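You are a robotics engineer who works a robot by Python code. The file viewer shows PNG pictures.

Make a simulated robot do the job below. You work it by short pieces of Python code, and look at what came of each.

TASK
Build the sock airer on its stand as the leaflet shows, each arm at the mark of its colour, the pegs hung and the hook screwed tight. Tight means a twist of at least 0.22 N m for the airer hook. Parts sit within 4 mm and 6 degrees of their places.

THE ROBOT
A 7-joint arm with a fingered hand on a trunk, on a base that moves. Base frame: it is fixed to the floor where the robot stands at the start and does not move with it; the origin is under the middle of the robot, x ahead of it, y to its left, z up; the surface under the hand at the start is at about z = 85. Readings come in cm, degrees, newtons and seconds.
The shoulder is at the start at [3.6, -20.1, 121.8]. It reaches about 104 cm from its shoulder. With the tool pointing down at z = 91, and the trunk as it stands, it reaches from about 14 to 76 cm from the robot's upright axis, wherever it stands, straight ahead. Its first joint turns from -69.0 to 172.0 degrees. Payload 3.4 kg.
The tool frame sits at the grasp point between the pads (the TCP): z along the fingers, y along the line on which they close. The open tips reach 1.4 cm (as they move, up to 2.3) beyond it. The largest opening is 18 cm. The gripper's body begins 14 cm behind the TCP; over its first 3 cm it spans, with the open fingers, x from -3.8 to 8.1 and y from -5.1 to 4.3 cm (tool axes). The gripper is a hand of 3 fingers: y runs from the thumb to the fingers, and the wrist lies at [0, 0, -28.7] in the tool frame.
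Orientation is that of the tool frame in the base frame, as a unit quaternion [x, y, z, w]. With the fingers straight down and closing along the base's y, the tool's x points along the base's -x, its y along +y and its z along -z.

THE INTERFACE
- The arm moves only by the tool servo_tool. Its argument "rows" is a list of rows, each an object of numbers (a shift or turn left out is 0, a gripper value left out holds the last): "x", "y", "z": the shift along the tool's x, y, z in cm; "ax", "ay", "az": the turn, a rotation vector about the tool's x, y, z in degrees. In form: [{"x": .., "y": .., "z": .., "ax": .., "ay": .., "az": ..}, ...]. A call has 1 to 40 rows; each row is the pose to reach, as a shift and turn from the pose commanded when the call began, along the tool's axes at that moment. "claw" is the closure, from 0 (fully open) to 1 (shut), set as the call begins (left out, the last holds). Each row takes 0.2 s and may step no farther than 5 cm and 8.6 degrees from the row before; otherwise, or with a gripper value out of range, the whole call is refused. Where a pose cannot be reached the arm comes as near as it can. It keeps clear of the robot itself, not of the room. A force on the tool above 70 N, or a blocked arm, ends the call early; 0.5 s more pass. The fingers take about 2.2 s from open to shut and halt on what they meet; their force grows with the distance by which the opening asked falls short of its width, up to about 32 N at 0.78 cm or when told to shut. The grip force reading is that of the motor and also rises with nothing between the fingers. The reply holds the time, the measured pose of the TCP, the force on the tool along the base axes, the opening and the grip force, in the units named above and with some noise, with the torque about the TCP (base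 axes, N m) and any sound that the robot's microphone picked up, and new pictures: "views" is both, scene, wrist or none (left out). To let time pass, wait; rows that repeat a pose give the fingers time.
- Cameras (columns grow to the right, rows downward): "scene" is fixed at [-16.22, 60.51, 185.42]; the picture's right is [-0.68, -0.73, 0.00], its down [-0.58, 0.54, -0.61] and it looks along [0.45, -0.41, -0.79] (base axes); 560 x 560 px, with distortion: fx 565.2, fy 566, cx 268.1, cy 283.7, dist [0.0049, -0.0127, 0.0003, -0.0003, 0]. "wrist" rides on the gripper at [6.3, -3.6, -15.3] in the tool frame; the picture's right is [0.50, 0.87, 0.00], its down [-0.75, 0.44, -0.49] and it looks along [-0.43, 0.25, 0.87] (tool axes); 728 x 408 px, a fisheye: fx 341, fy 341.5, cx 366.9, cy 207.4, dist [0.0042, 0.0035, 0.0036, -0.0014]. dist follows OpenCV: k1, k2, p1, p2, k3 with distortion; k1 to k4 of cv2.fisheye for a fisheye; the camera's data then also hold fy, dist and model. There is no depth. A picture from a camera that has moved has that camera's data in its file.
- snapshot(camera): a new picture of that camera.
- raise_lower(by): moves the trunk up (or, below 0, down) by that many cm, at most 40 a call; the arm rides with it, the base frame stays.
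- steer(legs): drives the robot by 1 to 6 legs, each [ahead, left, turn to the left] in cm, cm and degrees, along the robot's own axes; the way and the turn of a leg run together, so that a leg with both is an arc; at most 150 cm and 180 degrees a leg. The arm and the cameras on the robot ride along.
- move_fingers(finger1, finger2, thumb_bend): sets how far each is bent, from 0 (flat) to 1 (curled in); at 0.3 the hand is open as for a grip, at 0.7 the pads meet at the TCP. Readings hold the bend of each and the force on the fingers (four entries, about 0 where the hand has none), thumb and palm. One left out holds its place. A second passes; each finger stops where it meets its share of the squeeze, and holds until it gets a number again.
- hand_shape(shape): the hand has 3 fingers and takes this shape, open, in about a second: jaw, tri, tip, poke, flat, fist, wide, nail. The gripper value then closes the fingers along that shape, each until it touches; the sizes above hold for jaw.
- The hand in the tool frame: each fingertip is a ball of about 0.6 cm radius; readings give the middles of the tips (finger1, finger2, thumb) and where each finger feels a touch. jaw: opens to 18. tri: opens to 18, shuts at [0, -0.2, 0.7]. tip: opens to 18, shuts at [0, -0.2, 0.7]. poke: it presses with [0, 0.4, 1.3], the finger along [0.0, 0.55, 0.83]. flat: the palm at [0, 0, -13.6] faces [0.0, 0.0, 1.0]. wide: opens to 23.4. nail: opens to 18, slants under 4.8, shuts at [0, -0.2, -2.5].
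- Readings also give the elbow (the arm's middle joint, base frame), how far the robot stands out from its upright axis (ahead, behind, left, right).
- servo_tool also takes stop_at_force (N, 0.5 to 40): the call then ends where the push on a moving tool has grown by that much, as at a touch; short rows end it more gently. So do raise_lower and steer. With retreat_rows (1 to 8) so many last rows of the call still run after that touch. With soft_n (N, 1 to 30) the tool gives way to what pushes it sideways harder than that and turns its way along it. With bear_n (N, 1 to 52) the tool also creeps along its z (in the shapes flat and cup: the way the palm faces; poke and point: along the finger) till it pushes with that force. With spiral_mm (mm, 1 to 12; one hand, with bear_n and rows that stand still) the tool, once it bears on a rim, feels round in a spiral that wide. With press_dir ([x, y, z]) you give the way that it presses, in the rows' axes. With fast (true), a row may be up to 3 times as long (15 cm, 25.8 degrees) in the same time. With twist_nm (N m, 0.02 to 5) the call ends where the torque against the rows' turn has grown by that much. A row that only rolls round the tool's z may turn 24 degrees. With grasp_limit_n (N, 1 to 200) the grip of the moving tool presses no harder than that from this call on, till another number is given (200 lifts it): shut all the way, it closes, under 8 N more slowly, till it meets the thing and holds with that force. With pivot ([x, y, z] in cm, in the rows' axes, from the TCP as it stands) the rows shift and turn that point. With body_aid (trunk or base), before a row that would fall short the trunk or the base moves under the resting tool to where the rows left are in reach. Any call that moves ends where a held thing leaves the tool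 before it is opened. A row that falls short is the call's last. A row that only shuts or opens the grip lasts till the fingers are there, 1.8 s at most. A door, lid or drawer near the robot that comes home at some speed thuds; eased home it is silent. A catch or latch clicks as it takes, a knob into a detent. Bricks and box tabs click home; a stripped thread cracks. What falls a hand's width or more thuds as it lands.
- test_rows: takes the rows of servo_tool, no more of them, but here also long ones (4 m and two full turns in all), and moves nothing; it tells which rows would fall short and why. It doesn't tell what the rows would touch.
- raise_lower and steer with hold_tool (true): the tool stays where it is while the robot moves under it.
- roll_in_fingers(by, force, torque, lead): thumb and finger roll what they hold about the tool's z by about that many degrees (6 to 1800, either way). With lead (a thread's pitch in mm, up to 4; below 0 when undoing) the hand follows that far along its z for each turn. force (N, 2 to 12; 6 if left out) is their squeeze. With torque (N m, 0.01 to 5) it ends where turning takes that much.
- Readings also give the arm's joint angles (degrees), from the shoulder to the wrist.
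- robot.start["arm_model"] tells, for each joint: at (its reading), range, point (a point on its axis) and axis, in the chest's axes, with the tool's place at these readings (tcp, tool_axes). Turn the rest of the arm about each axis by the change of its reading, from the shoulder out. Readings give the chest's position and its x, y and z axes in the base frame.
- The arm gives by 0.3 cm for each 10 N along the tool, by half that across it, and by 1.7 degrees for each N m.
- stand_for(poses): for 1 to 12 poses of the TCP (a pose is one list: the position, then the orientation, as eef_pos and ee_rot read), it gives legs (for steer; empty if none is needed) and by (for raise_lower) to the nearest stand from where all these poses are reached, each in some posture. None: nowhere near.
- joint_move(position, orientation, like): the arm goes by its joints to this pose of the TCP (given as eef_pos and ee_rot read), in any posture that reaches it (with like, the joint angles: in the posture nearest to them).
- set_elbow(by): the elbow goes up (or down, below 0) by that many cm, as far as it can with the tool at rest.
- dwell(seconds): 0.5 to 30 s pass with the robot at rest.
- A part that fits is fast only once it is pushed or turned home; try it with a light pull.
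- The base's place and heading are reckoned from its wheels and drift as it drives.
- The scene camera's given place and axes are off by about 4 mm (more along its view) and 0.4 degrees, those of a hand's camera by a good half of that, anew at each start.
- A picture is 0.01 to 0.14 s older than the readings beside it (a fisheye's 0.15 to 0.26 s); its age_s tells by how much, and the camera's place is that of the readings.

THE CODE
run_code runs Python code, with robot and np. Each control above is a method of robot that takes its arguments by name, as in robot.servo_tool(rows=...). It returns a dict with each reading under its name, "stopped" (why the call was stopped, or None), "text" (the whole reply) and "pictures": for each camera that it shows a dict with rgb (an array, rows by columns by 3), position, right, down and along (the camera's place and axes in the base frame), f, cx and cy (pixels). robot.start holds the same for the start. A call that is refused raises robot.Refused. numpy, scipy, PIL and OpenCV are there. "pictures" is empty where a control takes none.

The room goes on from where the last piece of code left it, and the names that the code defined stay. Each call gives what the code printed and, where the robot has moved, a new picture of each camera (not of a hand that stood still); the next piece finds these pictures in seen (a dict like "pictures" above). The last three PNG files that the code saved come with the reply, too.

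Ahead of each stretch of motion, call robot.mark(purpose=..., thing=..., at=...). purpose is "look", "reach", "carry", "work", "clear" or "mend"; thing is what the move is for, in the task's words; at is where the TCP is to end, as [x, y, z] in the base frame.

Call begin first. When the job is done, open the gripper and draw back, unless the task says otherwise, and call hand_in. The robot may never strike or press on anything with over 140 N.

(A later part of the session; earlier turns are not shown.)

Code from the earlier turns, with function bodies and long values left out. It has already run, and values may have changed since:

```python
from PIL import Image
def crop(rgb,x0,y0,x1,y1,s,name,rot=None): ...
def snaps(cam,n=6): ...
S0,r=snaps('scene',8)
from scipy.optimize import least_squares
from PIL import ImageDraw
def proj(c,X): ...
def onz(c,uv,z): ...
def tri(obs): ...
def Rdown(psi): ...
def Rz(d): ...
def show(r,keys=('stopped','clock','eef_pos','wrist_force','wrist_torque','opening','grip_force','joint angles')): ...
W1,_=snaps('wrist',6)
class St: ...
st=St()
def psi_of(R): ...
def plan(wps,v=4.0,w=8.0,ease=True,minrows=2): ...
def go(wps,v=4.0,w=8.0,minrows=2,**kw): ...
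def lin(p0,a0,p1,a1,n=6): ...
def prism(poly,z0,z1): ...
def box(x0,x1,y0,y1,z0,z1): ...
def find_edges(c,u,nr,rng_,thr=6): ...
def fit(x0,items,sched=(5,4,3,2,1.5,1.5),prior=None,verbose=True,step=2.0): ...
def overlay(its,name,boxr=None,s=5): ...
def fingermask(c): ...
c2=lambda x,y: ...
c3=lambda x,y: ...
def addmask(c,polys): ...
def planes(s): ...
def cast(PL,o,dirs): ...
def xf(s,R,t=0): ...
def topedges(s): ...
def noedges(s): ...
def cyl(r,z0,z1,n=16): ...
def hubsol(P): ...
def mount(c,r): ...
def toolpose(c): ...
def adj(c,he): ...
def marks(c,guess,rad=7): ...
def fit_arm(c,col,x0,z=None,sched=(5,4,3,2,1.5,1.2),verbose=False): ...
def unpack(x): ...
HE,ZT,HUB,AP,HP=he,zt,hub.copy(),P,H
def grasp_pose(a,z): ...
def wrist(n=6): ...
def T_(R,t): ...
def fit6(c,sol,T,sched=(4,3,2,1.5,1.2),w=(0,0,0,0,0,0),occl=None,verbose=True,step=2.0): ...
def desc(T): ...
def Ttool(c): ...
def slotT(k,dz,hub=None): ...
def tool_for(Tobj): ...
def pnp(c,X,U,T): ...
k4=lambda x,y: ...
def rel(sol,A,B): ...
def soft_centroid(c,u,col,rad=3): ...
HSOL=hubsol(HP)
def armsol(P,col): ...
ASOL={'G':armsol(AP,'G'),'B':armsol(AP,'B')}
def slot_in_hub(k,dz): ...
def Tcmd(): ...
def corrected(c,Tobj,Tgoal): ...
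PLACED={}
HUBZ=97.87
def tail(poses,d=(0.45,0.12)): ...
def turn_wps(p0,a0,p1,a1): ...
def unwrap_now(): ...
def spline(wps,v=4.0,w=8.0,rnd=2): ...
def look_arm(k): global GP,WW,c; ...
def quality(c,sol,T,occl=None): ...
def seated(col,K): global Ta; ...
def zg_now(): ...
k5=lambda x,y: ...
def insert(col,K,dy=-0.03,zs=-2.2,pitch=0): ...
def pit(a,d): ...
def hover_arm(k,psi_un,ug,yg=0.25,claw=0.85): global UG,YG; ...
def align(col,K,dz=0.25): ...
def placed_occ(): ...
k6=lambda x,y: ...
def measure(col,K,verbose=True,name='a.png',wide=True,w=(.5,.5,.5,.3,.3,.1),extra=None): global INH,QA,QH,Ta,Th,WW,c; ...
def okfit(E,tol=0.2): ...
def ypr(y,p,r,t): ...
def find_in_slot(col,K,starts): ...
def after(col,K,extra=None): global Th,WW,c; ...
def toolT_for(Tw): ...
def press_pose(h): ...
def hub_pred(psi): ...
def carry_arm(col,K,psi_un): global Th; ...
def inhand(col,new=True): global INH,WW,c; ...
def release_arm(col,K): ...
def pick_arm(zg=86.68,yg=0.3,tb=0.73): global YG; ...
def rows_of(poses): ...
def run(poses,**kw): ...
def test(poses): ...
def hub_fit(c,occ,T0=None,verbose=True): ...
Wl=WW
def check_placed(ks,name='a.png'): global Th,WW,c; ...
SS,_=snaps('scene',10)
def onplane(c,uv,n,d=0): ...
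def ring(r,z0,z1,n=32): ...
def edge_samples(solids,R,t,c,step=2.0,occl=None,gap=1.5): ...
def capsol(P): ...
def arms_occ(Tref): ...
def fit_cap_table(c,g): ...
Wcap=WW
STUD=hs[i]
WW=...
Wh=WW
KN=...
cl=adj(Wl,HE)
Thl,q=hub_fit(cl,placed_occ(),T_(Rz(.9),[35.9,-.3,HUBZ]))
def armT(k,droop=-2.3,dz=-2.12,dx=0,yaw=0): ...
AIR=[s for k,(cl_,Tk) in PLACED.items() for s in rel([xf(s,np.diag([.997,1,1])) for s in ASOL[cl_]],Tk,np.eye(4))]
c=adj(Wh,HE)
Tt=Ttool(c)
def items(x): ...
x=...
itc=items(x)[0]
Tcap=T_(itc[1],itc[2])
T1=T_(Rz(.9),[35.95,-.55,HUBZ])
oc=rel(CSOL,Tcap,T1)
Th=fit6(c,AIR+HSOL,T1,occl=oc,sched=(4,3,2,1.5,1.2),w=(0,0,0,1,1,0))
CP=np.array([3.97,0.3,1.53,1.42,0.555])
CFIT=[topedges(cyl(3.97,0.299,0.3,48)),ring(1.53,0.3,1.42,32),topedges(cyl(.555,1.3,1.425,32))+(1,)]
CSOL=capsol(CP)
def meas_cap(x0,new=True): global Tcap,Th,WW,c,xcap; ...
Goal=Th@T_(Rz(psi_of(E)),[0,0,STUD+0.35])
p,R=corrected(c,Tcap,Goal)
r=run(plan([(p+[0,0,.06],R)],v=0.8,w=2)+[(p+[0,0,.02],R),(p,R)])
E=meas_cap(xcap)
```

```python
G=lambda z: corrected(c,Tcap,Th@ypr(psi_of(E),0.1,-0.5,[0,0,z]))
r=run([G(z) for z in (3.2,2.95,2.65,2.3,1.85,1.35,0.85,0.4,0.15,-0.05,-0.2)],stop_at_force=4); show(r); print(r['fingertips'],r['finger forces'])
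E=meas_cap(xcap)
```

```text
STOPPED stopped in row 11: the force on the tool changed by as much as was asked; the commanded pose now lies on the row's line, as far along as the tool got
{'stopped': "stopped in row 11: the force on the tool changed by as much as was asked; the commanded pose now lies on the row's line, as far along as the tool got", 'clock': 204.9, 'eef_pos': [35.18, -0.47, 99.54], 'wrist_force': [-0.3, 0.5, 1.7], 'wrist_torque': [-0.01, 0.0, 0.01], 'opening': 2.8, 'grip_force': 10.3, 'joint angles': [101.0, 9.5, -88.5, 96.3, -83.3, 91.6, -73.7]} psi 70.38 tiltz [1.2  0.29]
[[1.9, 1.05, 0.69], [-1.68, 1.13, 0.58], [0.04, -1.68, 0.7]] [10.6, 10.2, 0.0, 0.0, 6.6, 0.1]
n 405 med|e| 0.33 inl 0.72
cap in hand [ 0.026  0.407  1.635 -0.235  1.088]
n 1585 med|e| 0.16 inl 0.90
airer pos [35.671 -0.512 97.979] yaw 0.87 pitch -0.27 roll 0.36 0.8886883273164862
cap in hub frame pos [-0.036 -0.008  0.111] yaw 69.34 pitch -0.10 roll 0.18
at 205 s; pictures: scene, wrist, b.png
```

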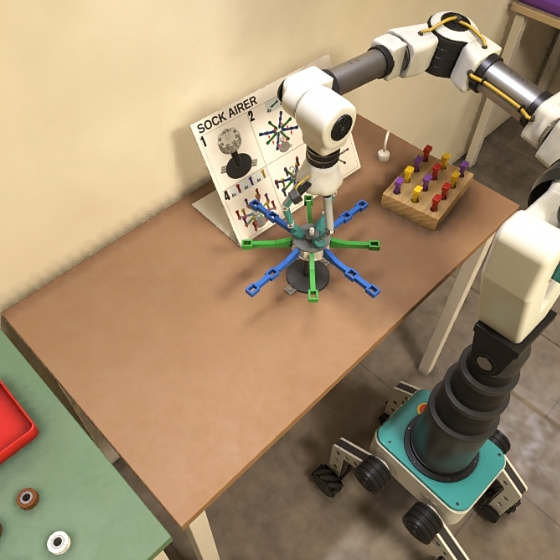

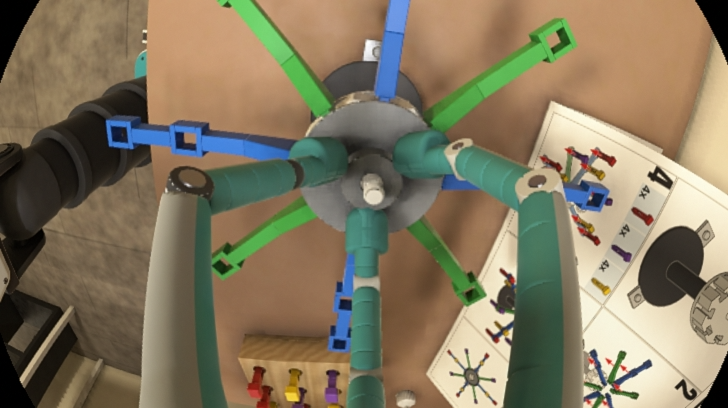

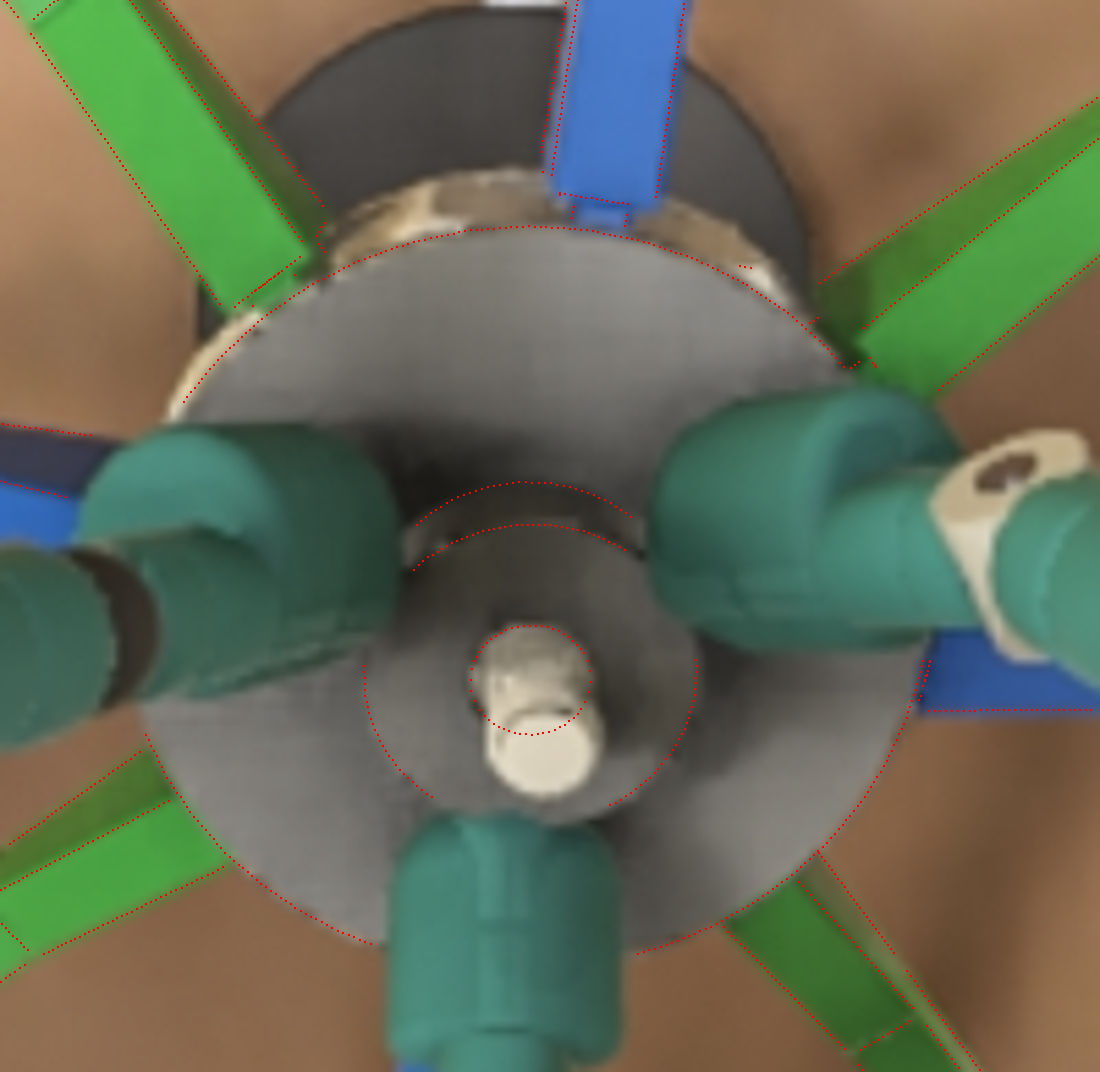

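```python
Wseat=WW; Thseat=Th.copy()
robot.mark(purpose='clear',thing='cap',at=(st.p+[0,0,5]).tolist())
R=Rdown(70)
r=run([(st.p,st.R),(st.p+[0,0,.05],st.R)],claw=0.73,views='none'); print(r['opening'],r['finger forces'])
r=run([(st.p+[0,0,d],R) for d in (1.0,3.0,4.6,5.0)]); show(r)
W9=wrist()
crop(Wcap['rgb'],370,320,440,400,10,'a.png'); crop(Wl['rgb'],55,255,125,335,10,'b.png'); crop(W1['rgb'],65,0,135,30,12,'c.png')
```

```text
4.93 [0.0, 0.0, 0.0, 0.0, 0.0, 0.0]
{'stopped': None, 'clock': 207.4, 'eef_pos': [35.22, -0.4, 104.63], 'wrist_force': [0.0, 0.3, -0.4], 'wrist_torque': [-0.02, -0.01, 0.0], 'opening': 4.93, 'grip_force': 0.1, 'joint angles': [104.4, 9.1, -85.3, 93.5, -78.8, 95.8, -74.7]} psi 69.64 tiltz [ 0.07 -0.09]
at 207 s; pictures: scene, wrist, a.png, b.png, c.png
```

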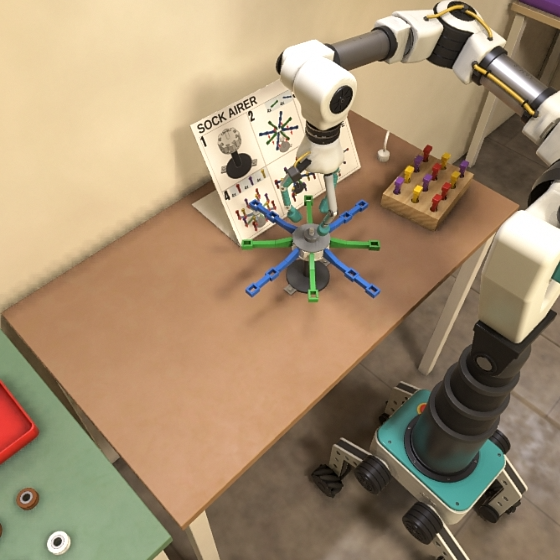

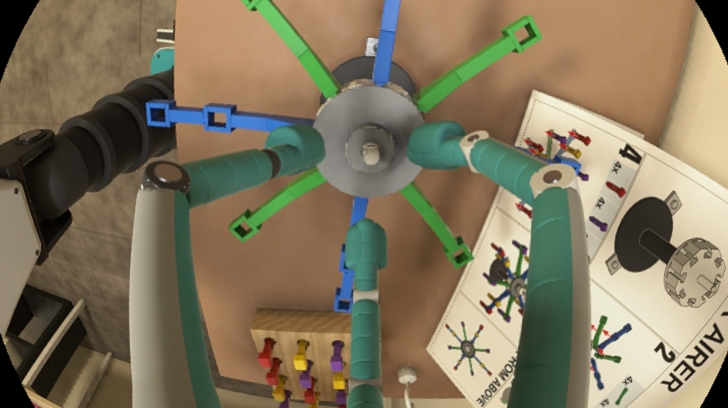

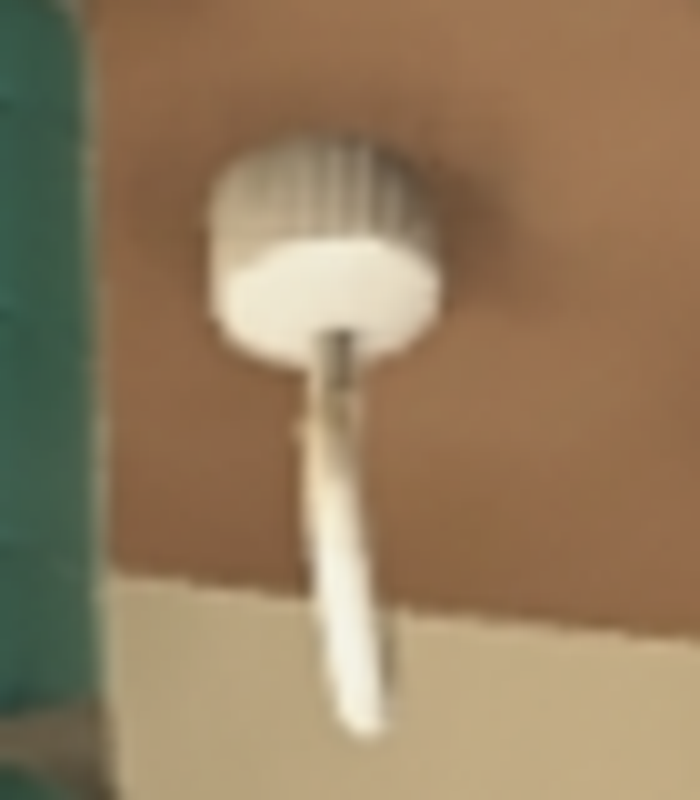

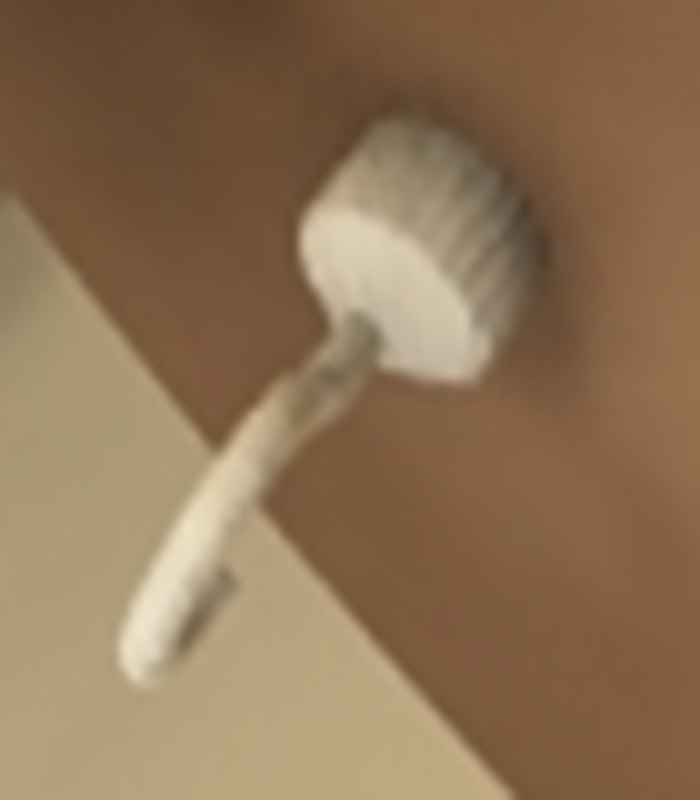

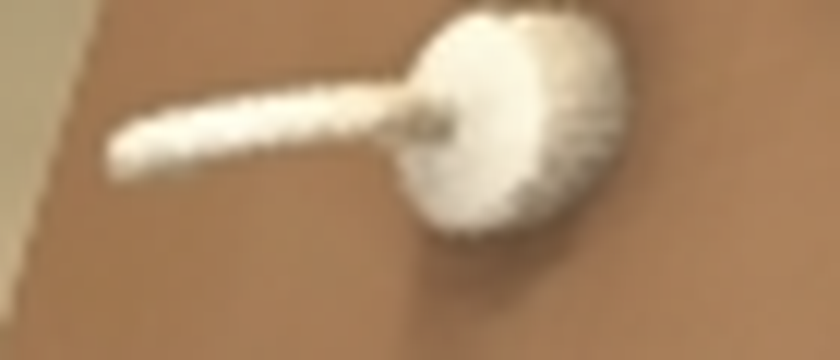

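```python
import inspect
print(HE)
Image.fromarray(Wcap['rgb']).resize((1456,816),Image.LANCZOS).save('a.png')
crop(Wcap['rgb'],370,290,450,390,9,'b.png')
crop(SS['rgb'],360,115,410,175,14,'c.png')
```

```text
[-0.074  0.173  0.    -0.013  0.314  0.325]
at 207 s; pictures: a.png, b.png, c.png
```

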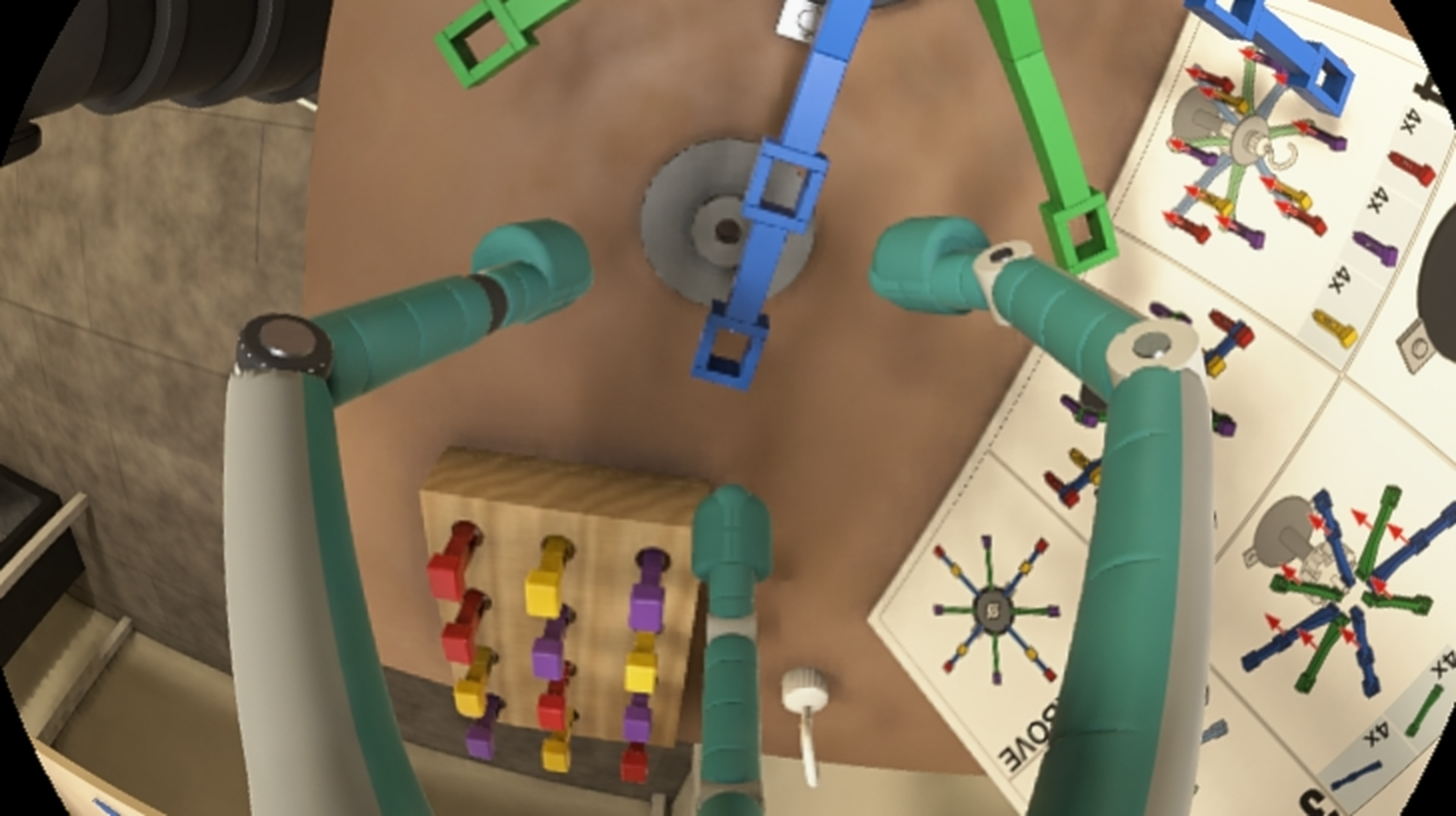

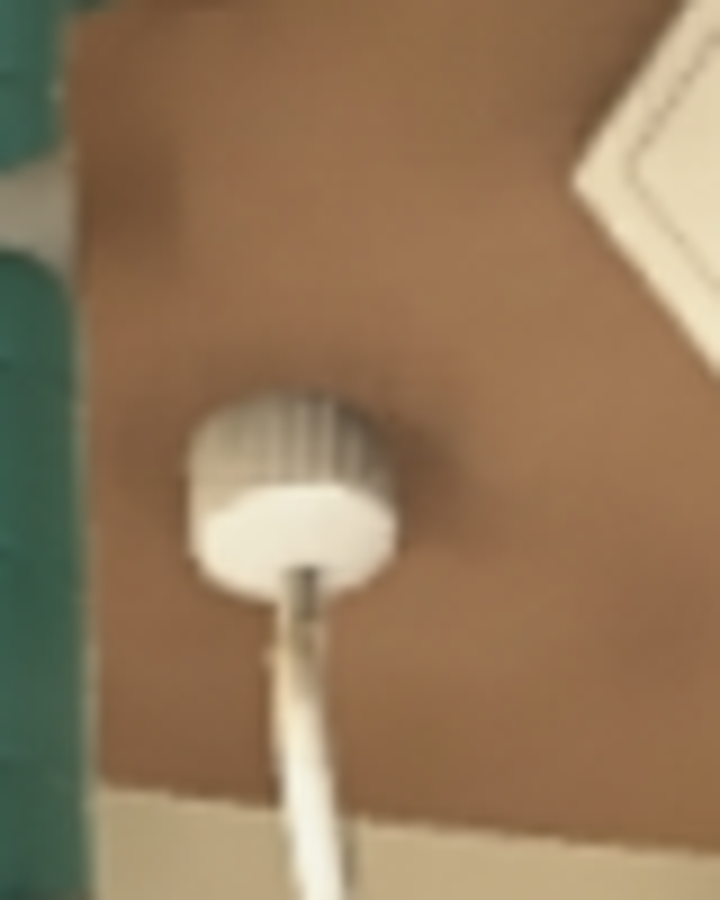

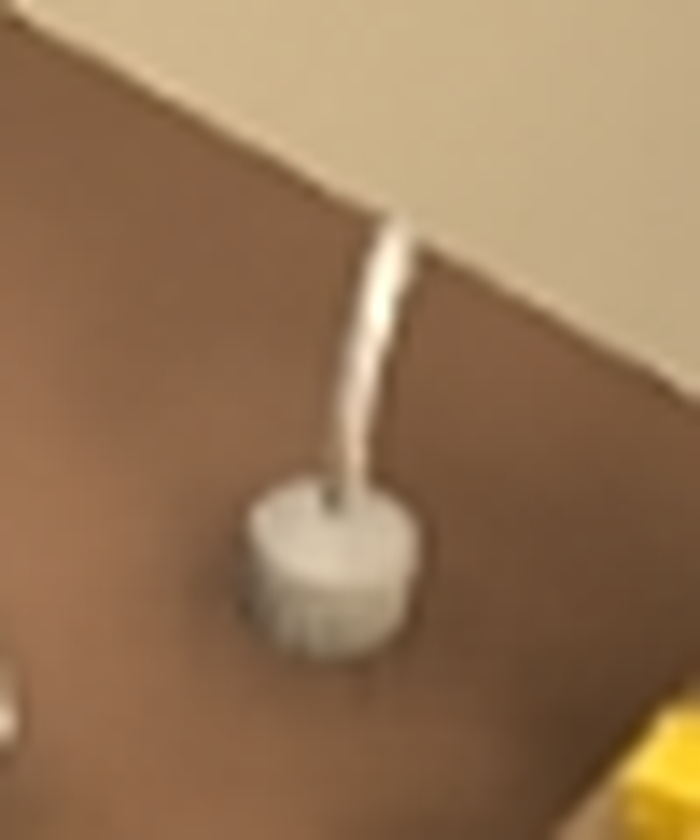

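```python
cW=adj(Wcap,HE); cl=adj(Wl,HE); c1=adj(W1,HE)
print(cW['position'],cl['position'],c1['position'])
print(tri([(cW,(402.2,349.0)),(cl,(93.3,283.3))]))
for z in (86.5,87,87.3): print(z,onz(cW,(402.2,349),z),onz(cl,(93.3,283.3),z),onz(SS,(383.3,152.5),z))
crop(Wl['rgb'],40,240,140,340,9,'a.png')
Image.fromarray(Wl['rgb']).resize((1456,816),Image.LANCZOS).save('b.png')
S9,_=snaps('scene',6); Image.fromarray(S9['rgb']).resize((1120,1120),Image.LANCZOS).save('c.png')
print(st.r['text'])
```

```text
[ 33.674  -8.998 115.5  ] [ 33.823  -4.586 112.346] [ 32.886  -2.871 136.94 ]
(array([ 50.251, -44.667,  86.399]), [array([-0.09, -0.03]), array([0.05, 0.08])])
86.5 [[ 50.207 -44.545  86.5  ]] [[ 50.172 -44.507  86.5  ]] [[ 50.839 -43.82   86.5  ]]
87 [[ 49.922 -43.933  87.   ]] [[ 49.856 -43.735  87.   ]] [[ 50.5   -43.293  87.   ]]
87.3 [[ 49.751 -43.565  87.3  ]] [[ 49.666 -43.271  87.3  ]] [[ 50.297 -42.976  87.3  ]]
clock: 207.4
eef_pos: [35.22, -0.4, 104.63]
ee_rot: [0.821, 0.571, 0.0, 0.001]
wrist_force: [0.0, 0.3, -0.4]
wrist_torque: [-0.02, -0.01, 0.0]
opening: 4.93
grip_force: 0.1
shape: jaw
bend: [0.59, 0.59, 0.59]
finger forces: [0.0, 0.1, 0.1, 0.0, 0.0, 0.0]
fingertips: [[2.61, 1.5, 0.7], [-2.65, 1.51, 0.7], [-0.02, -3.0, 0.72]]
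joint angles: [104.4, 9.1, -85.3, 93.5, -78.8, 95.8, -74.7]
elbow: [35.16, -35.49, 129.39]
joints allow a turn about the tool's z of: [290.0, -90.0]
trunk travel left (down, up): [-32.3, 22.0]
robot x, y, heading: [-5.89, -12.14, -0.6]
stands out: [52.0, 27.6, 27.0, 29.2]
chest position: [-3.97, -12.57, 121.63]
chest axes: [[0.9983, -0.0088, -0.0572], [0.0089, 1.0, 0.0018], [0.0572, -0.0023, 0.9984]]
at 207 s; pictures: a.png, b.png, c.png
```

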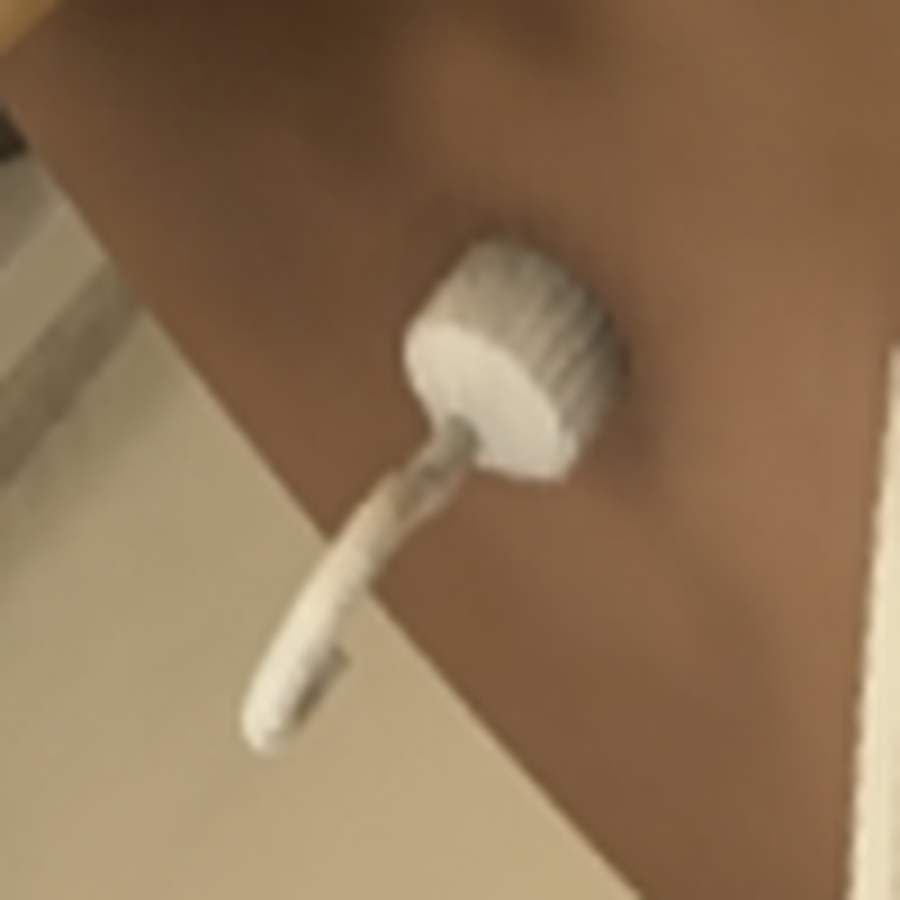

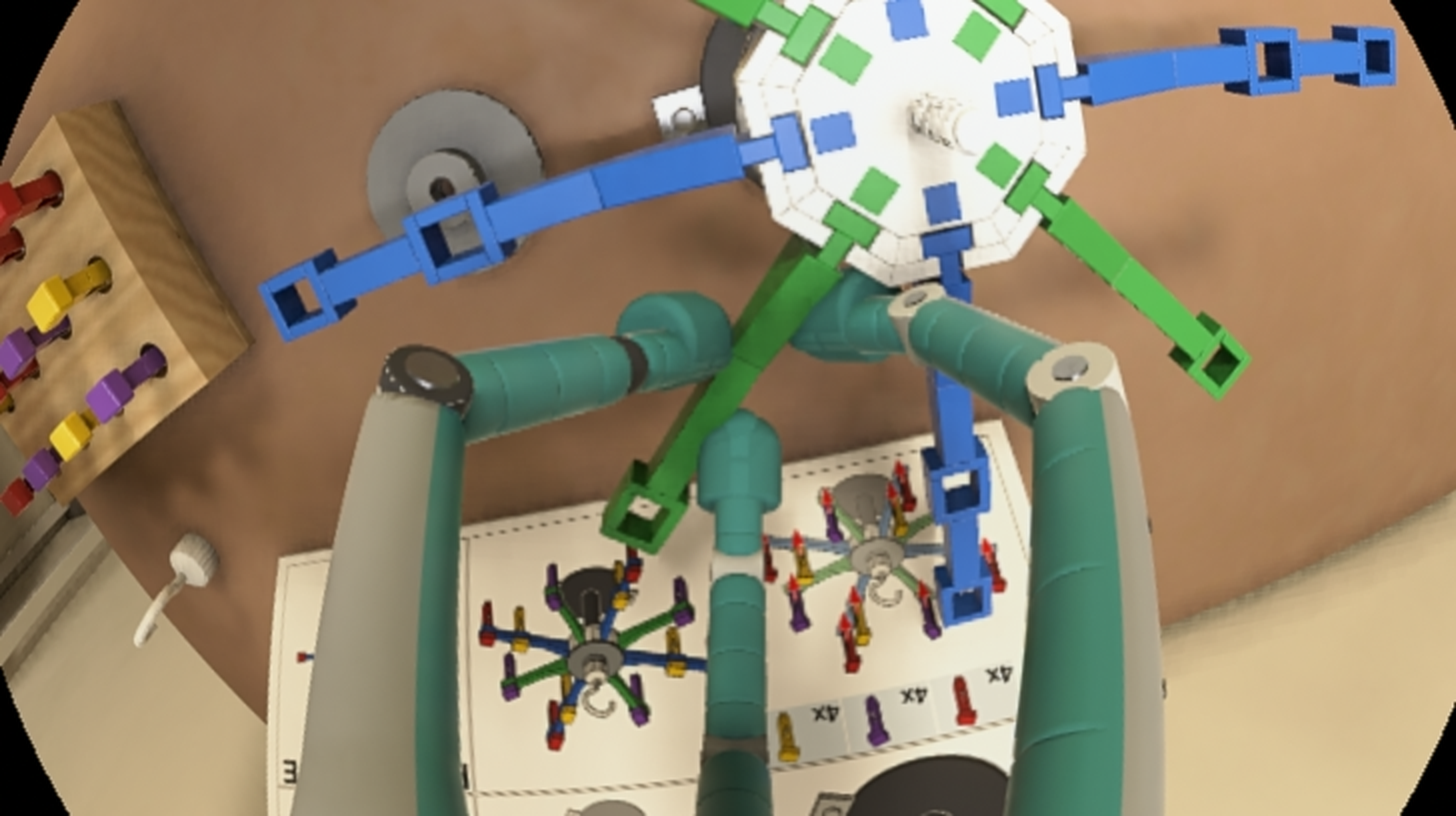

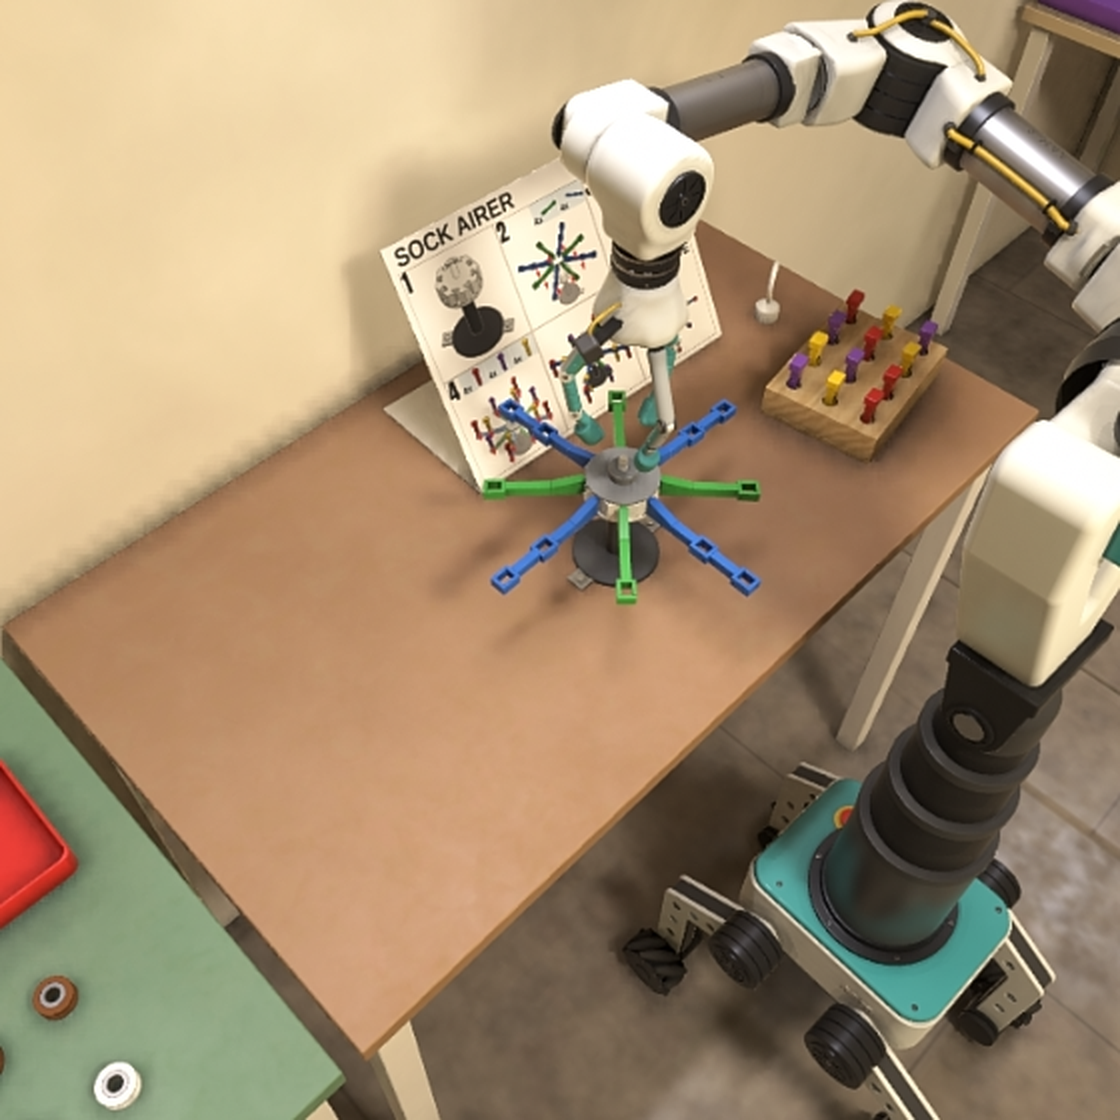

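```python
def cylsil(r,z0,z1,n=32): return ring(r,z0,z1,n)
def items(x):
    s=[ring(x[2],0,x[3])]
    return [(s,np.eye(3),np.array([x[0],x[1],85.15]),cW),(s,np.eye(3),np.array([x[0]+x[4],x[1]+x[5],85.15]),cl)]
xh=fit([49.85,-43.8,1.6,1.85,0,0],items,sched=(3,2,1.5,1.2),step=1.0,prior=lambda x:[x[4]*2,x[5]*2]); print(xh)
overlay([items(xh)[0]],'a.png',(375,320,430,400),12)
# leaflet corner
print('corner',onz(cW,(434.5,310),85.2),onz(cl,(140,278.5),85.2),onz(S9,(360.5,167),85.2))
print('left corner',onz(cl,(500,211),85.2),onz(S9,(240,245),85.2))
# right edge of leaflet
print(tri([(cW,(434.5,310)),(cl,(140,278.5))]))
for nm in ('W0','W1','W2','W3','W4','W5','W6','Wh','Wseat','W9'):
    w=globals().get(nm)
    if w is None: continue
    print(nm,w['position'].round(1),proj(w,np.array([[49.9,-43.8,87]])).round(0))
crop(S0['rgb'],270,60,420,210,7,'b.png')
```

```text
n 104 med|e| 0.17 inl 0.86
[ 50.115 -44.288   1.521   1.705  -0.035   0.193]
corner [[ 51.9   -37.157  85.2  ]] [[ 51.707 -36.912  85.2  ]] [[ 52.014 -36.216  85.2  ]]
left corner [[53.285  5.274 85.2  ]] [[53.04   5.315 85.2  ]]
(array([ 52.338, -37.935,  84.354]), [array([-0.45, -0.14]), array([0.23, 0.44])])
W0 [ 32.5 -25.4 137. ] [[207.  81.]]
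W1 [ 32.8  -3.  136.9] [[107.   7.]]
W2 [ 44.4  15.  127.4] [[717.  60.]]
W3 [ 34.   44.5 106.4] [[369. 497.]]
W4 [ 30.3  37.3 101.8] [[389. 511.]]
W5 [ 30.1  37.3 102.1] [[390. 508.]]
W6 [ 32.9   1.7 116.1] [[548. 338.]]
Wh [ 34.8   6.7 118.9] [[401. 382.]]
Wseat [ 33.7   6.7 115.1] [[406. 400.]]
W9 [ 34.1   6.8 120. ] [[407. 376.]]
at 207 s; pictures: a.png, b.png
```

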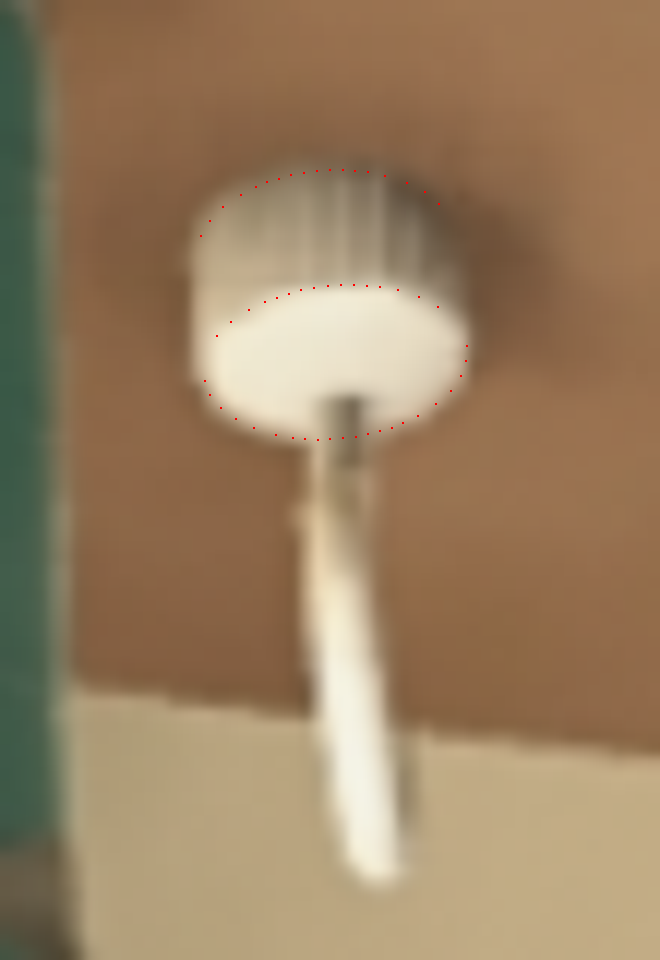

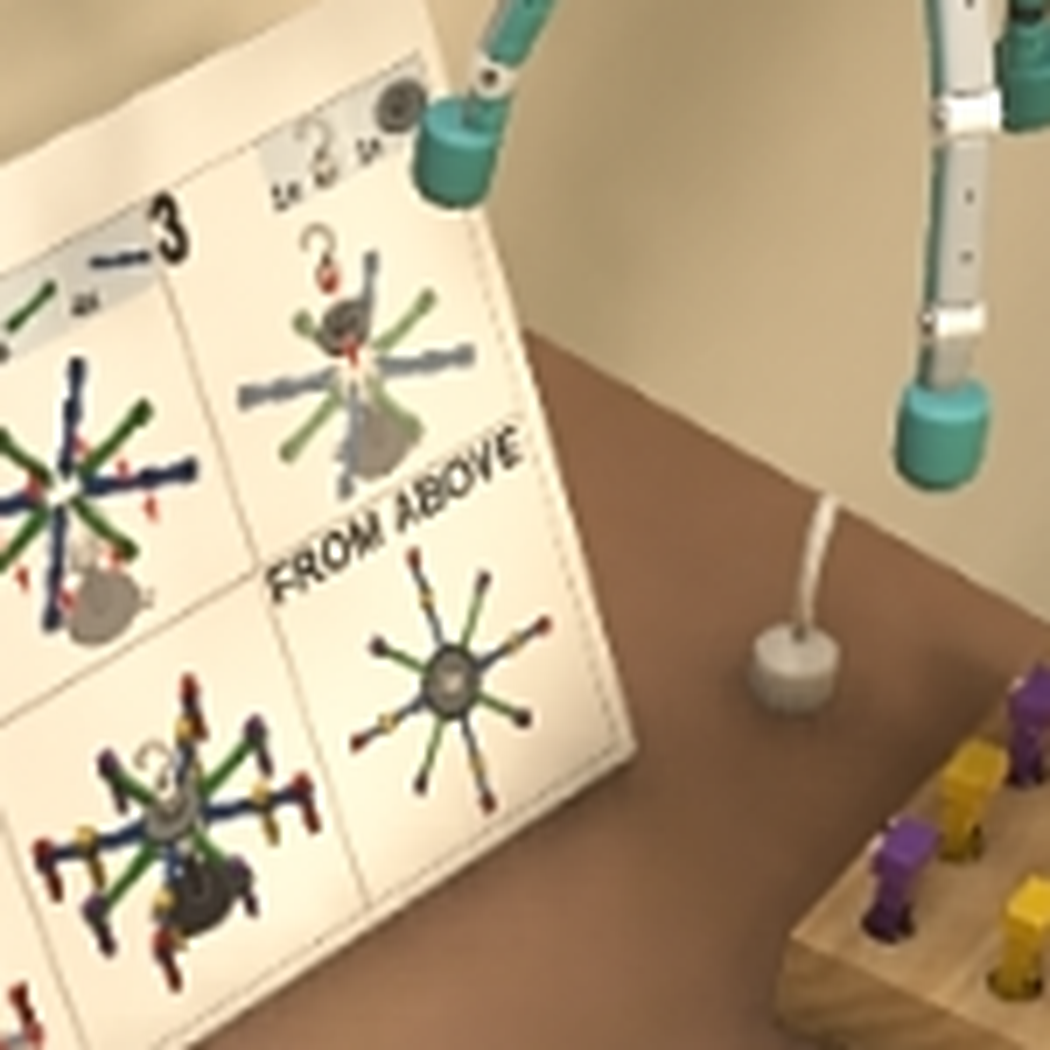

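```python
HK=np.array([50.1,-44.2])
ps=spline([((41,-22,105.0),Rdown(55)),((49.6,-42.5,99.5),Rdown(41)),((50.1,-44.2,96.3),Rdown(40))],v=4,w=8)
ps+=[(np.array([50.1,-44.2,96.05]),Rdown(40)),(np.array([50.1,-44.2,96.0]),Rdown(40))]
print(len(ps),test(ps))
t=test(ps)
if 'short' not in t or 'no row' in t.lower():
    pass
print(robot.test_rows(rows=rows_of(ps))['text'])
```

```text
16 every row is in reach
every row is in reach
fingertips at the last pose, as now bent (base frame): [[53.0, -43.6, 95.5], [48.9, -47.0, 95.4], [48.1, -41.9, 95.4]]
at 207 s; pictures: scene, wrist
```

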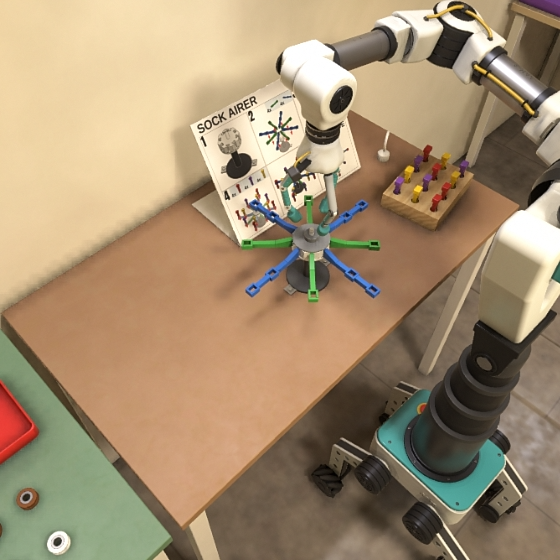

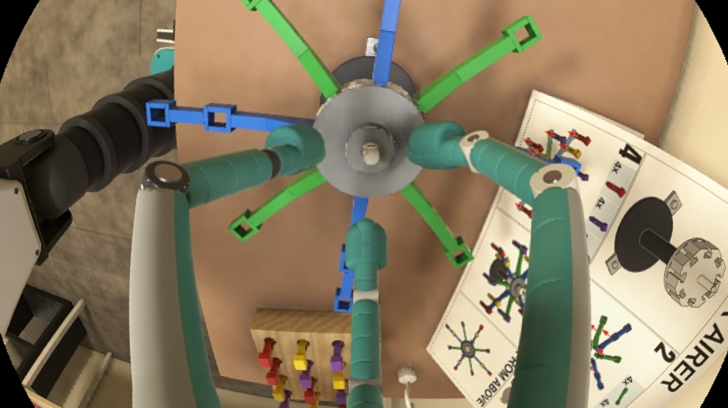

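```python
robot.mark(purpose='reach',thing='hook',at=[50.1,-44.2,86.85])
r=run(ps,claw=0.62); show(r)
WK=wrist(); Image.fromarray(WK['rgb']).resize((1456,816),Image.LANCZOS).save('a.png'); crop(WK['rgb'],310,60,430,190,8,'b.png')
print(proj(adj(WK,HE),np.array([[50.1,-44.2,86.85]])))
```

```text
{'stopped': None, 'clock': 211.4, 'eef_pos': [50.01, -44.24, 95.98], 'wrist_force': [0.2, 0.1, 0.0], 'wrist_torque': [-0.05, -0.01, -0.02], 'opening': 6.87, 'grip_force': 0.1, 'joint angles': [95.5, 58.4, -88.2, 87.8, -89.4, 93.6, -100.8]} psi 39.77 tiltz [0.32 0.12]
[[363.347 129.801]]
at 211 s; pictures: scene, wrist, a.png, b.png
```

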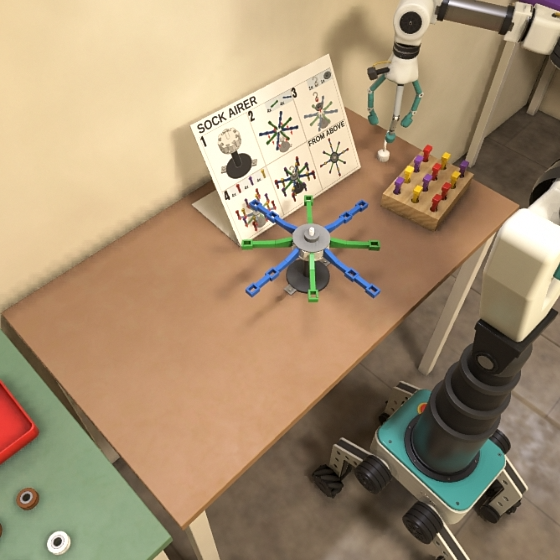

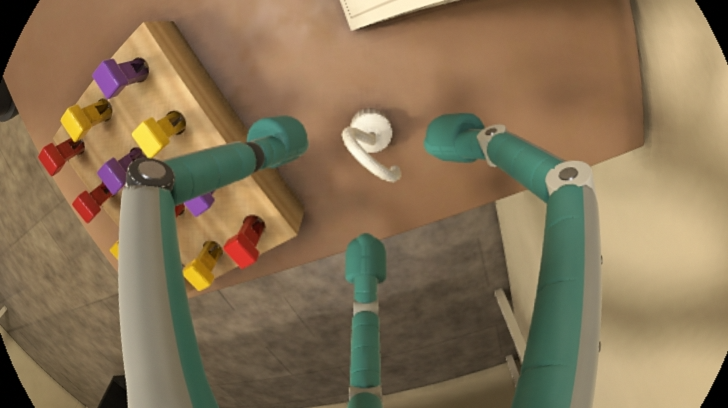

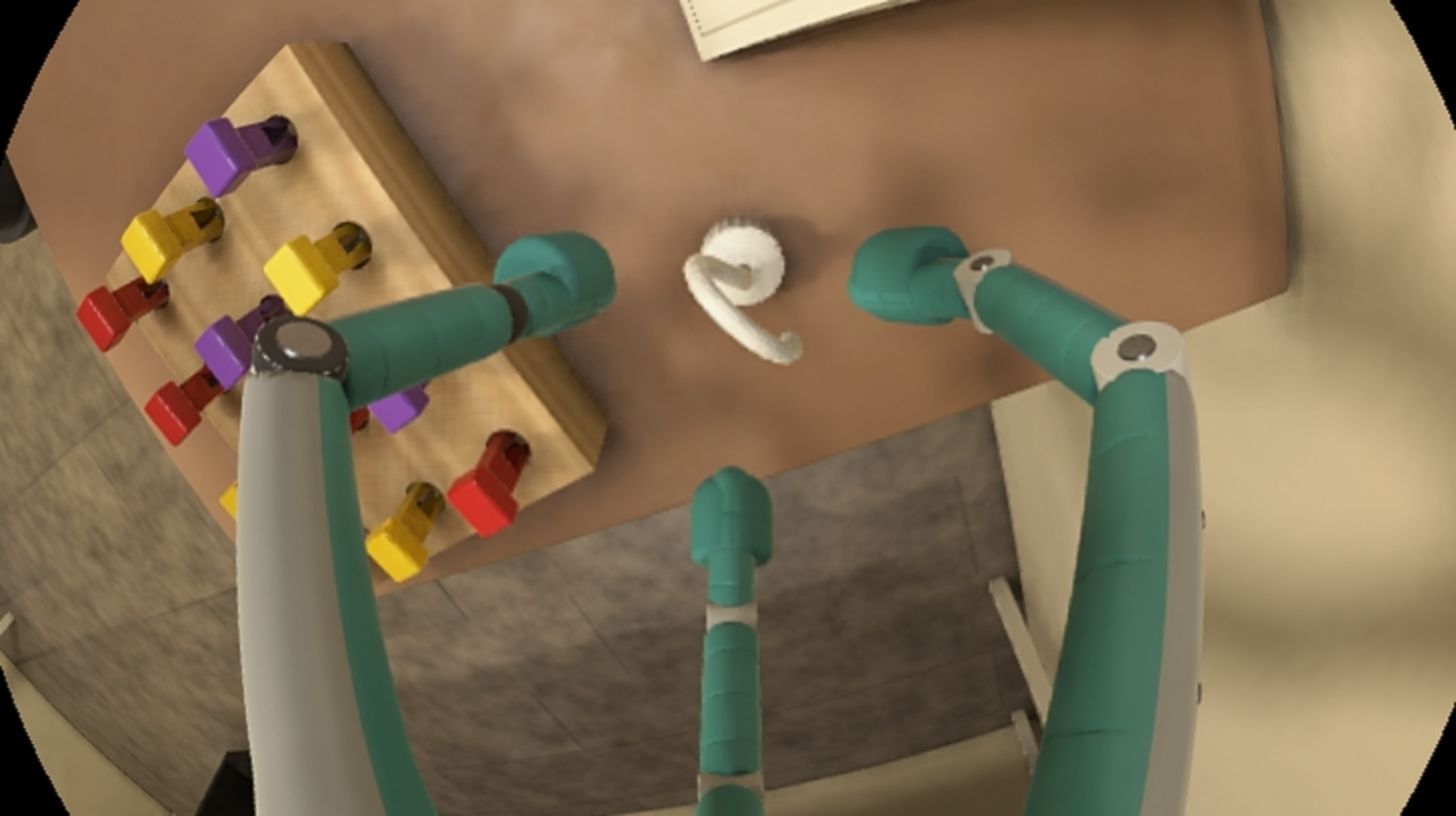

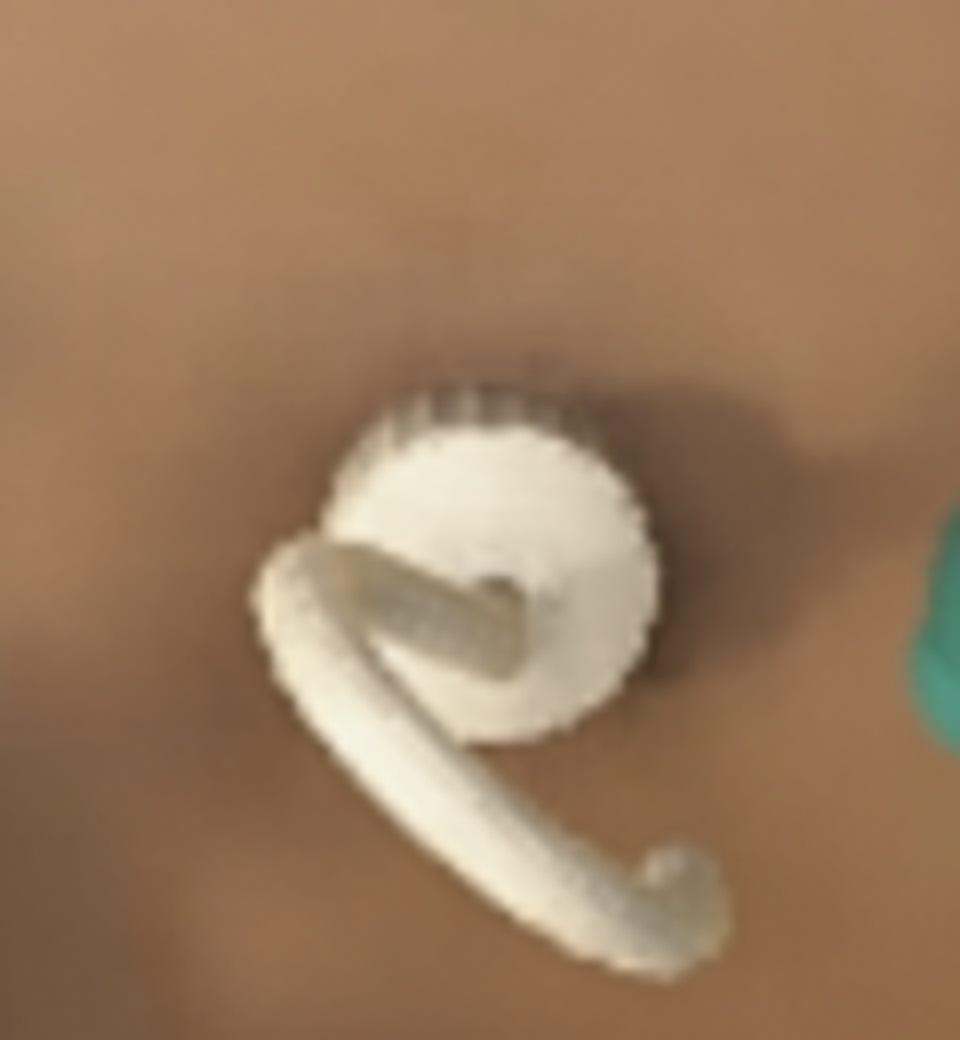

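```python
cK=adj(WK,HE)
p0=onz(cK,(371.2,132.6),86.85)[0]; print(p0)
def items(x):
    s=[ring(x[2],0,x[3])]
    return [(s,np.eye(3),np.array([x[0],x[1],85.15]),cK)]
addmask(WK,[[(340,128),(350,125),(377,133),(377,148),(404,166),(402,184),(380,182),(340,145)]]); cK=adj(WK,HE)
xh=fit([p0[0],p0[1],1.52,1.7],items,sched=(2,1.5,1.2),step=1.0,prior=lambda x:[(x[3]-1.7)*5]); print(xh)
HK=xh[:2]
# loop: stem + arc in a vertical plane
def wire(y):
    az,Rl,zc=y[:3]; e=np.array([np.cos(np.radians(az)),np.sin(np.radians(az)),0])
    a=np.radians(np.linspace(-90,200,60)); return np.r_[HK,85.15]+np.outer(Rl*np.cos(a),e)+np.outer(zc+Rl*np.sin(a),[0,0,1])
pts=np.array([(372,141),(360,135.5),(350,132),(346.5,136),(352,147),(362,158),(375,168),(390,176.5),(396,174)])-0.5
from scipy.spatial.distance import cdist
def f(y):
    W=wire(y); W=np.concatenate([W[:-1]+(W[1:]-W[:-1])*t for t in np.linspace(0,1,8,endpoint=False)]); return cdist(pts,proj(cK,W)).min(1)
s=least_squares(f,[115,2,4.7]); print(s.x,s.fun.round(1)); HW=s.x
im=Image.fromarray(WK['rgb']).crop((310,90,430,200)).resize((960,880),Image.LANCZOS); d=ImageDraw.Draw(im)
a=np.linspace(0,2*np.pi,60)
for P in (wire(HW),np.c_[HK[0]+xh[2]*np.cos(a),HK[1]+xh[2]*np.sin(a),np.full(60,85.15+xh[3])]):
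    for u in proj(cK,P): d.ellipse([(u[0]+.5-310)*8-1.5,(u[1]+.5-90)*8-1.5,(u[0]+.5-310)*8+1.5,(u[1]+.5-90)*8+1.5],fill='red')
im.save('a.png')
print(np.linalg.inv(Ttool(cK))@np.r_[HK,86.85,1],cK['tp'][0])
```

```text
[ 50.572 -44.613  86.85 ]
n 84 med|e| 0.16 inl 0.90
[ 50.546 -44.579   1.566   1.82 ]
[119.814   2.076   6.37 ] [2.1 0.1 0.2 0.1 0.8 0.9 0.2 0.2 1.6]
[0.035 0.549 9.306 1.   ] [ 50.105 -44.182  96.154]
at 211 s; pictures: a.png
```

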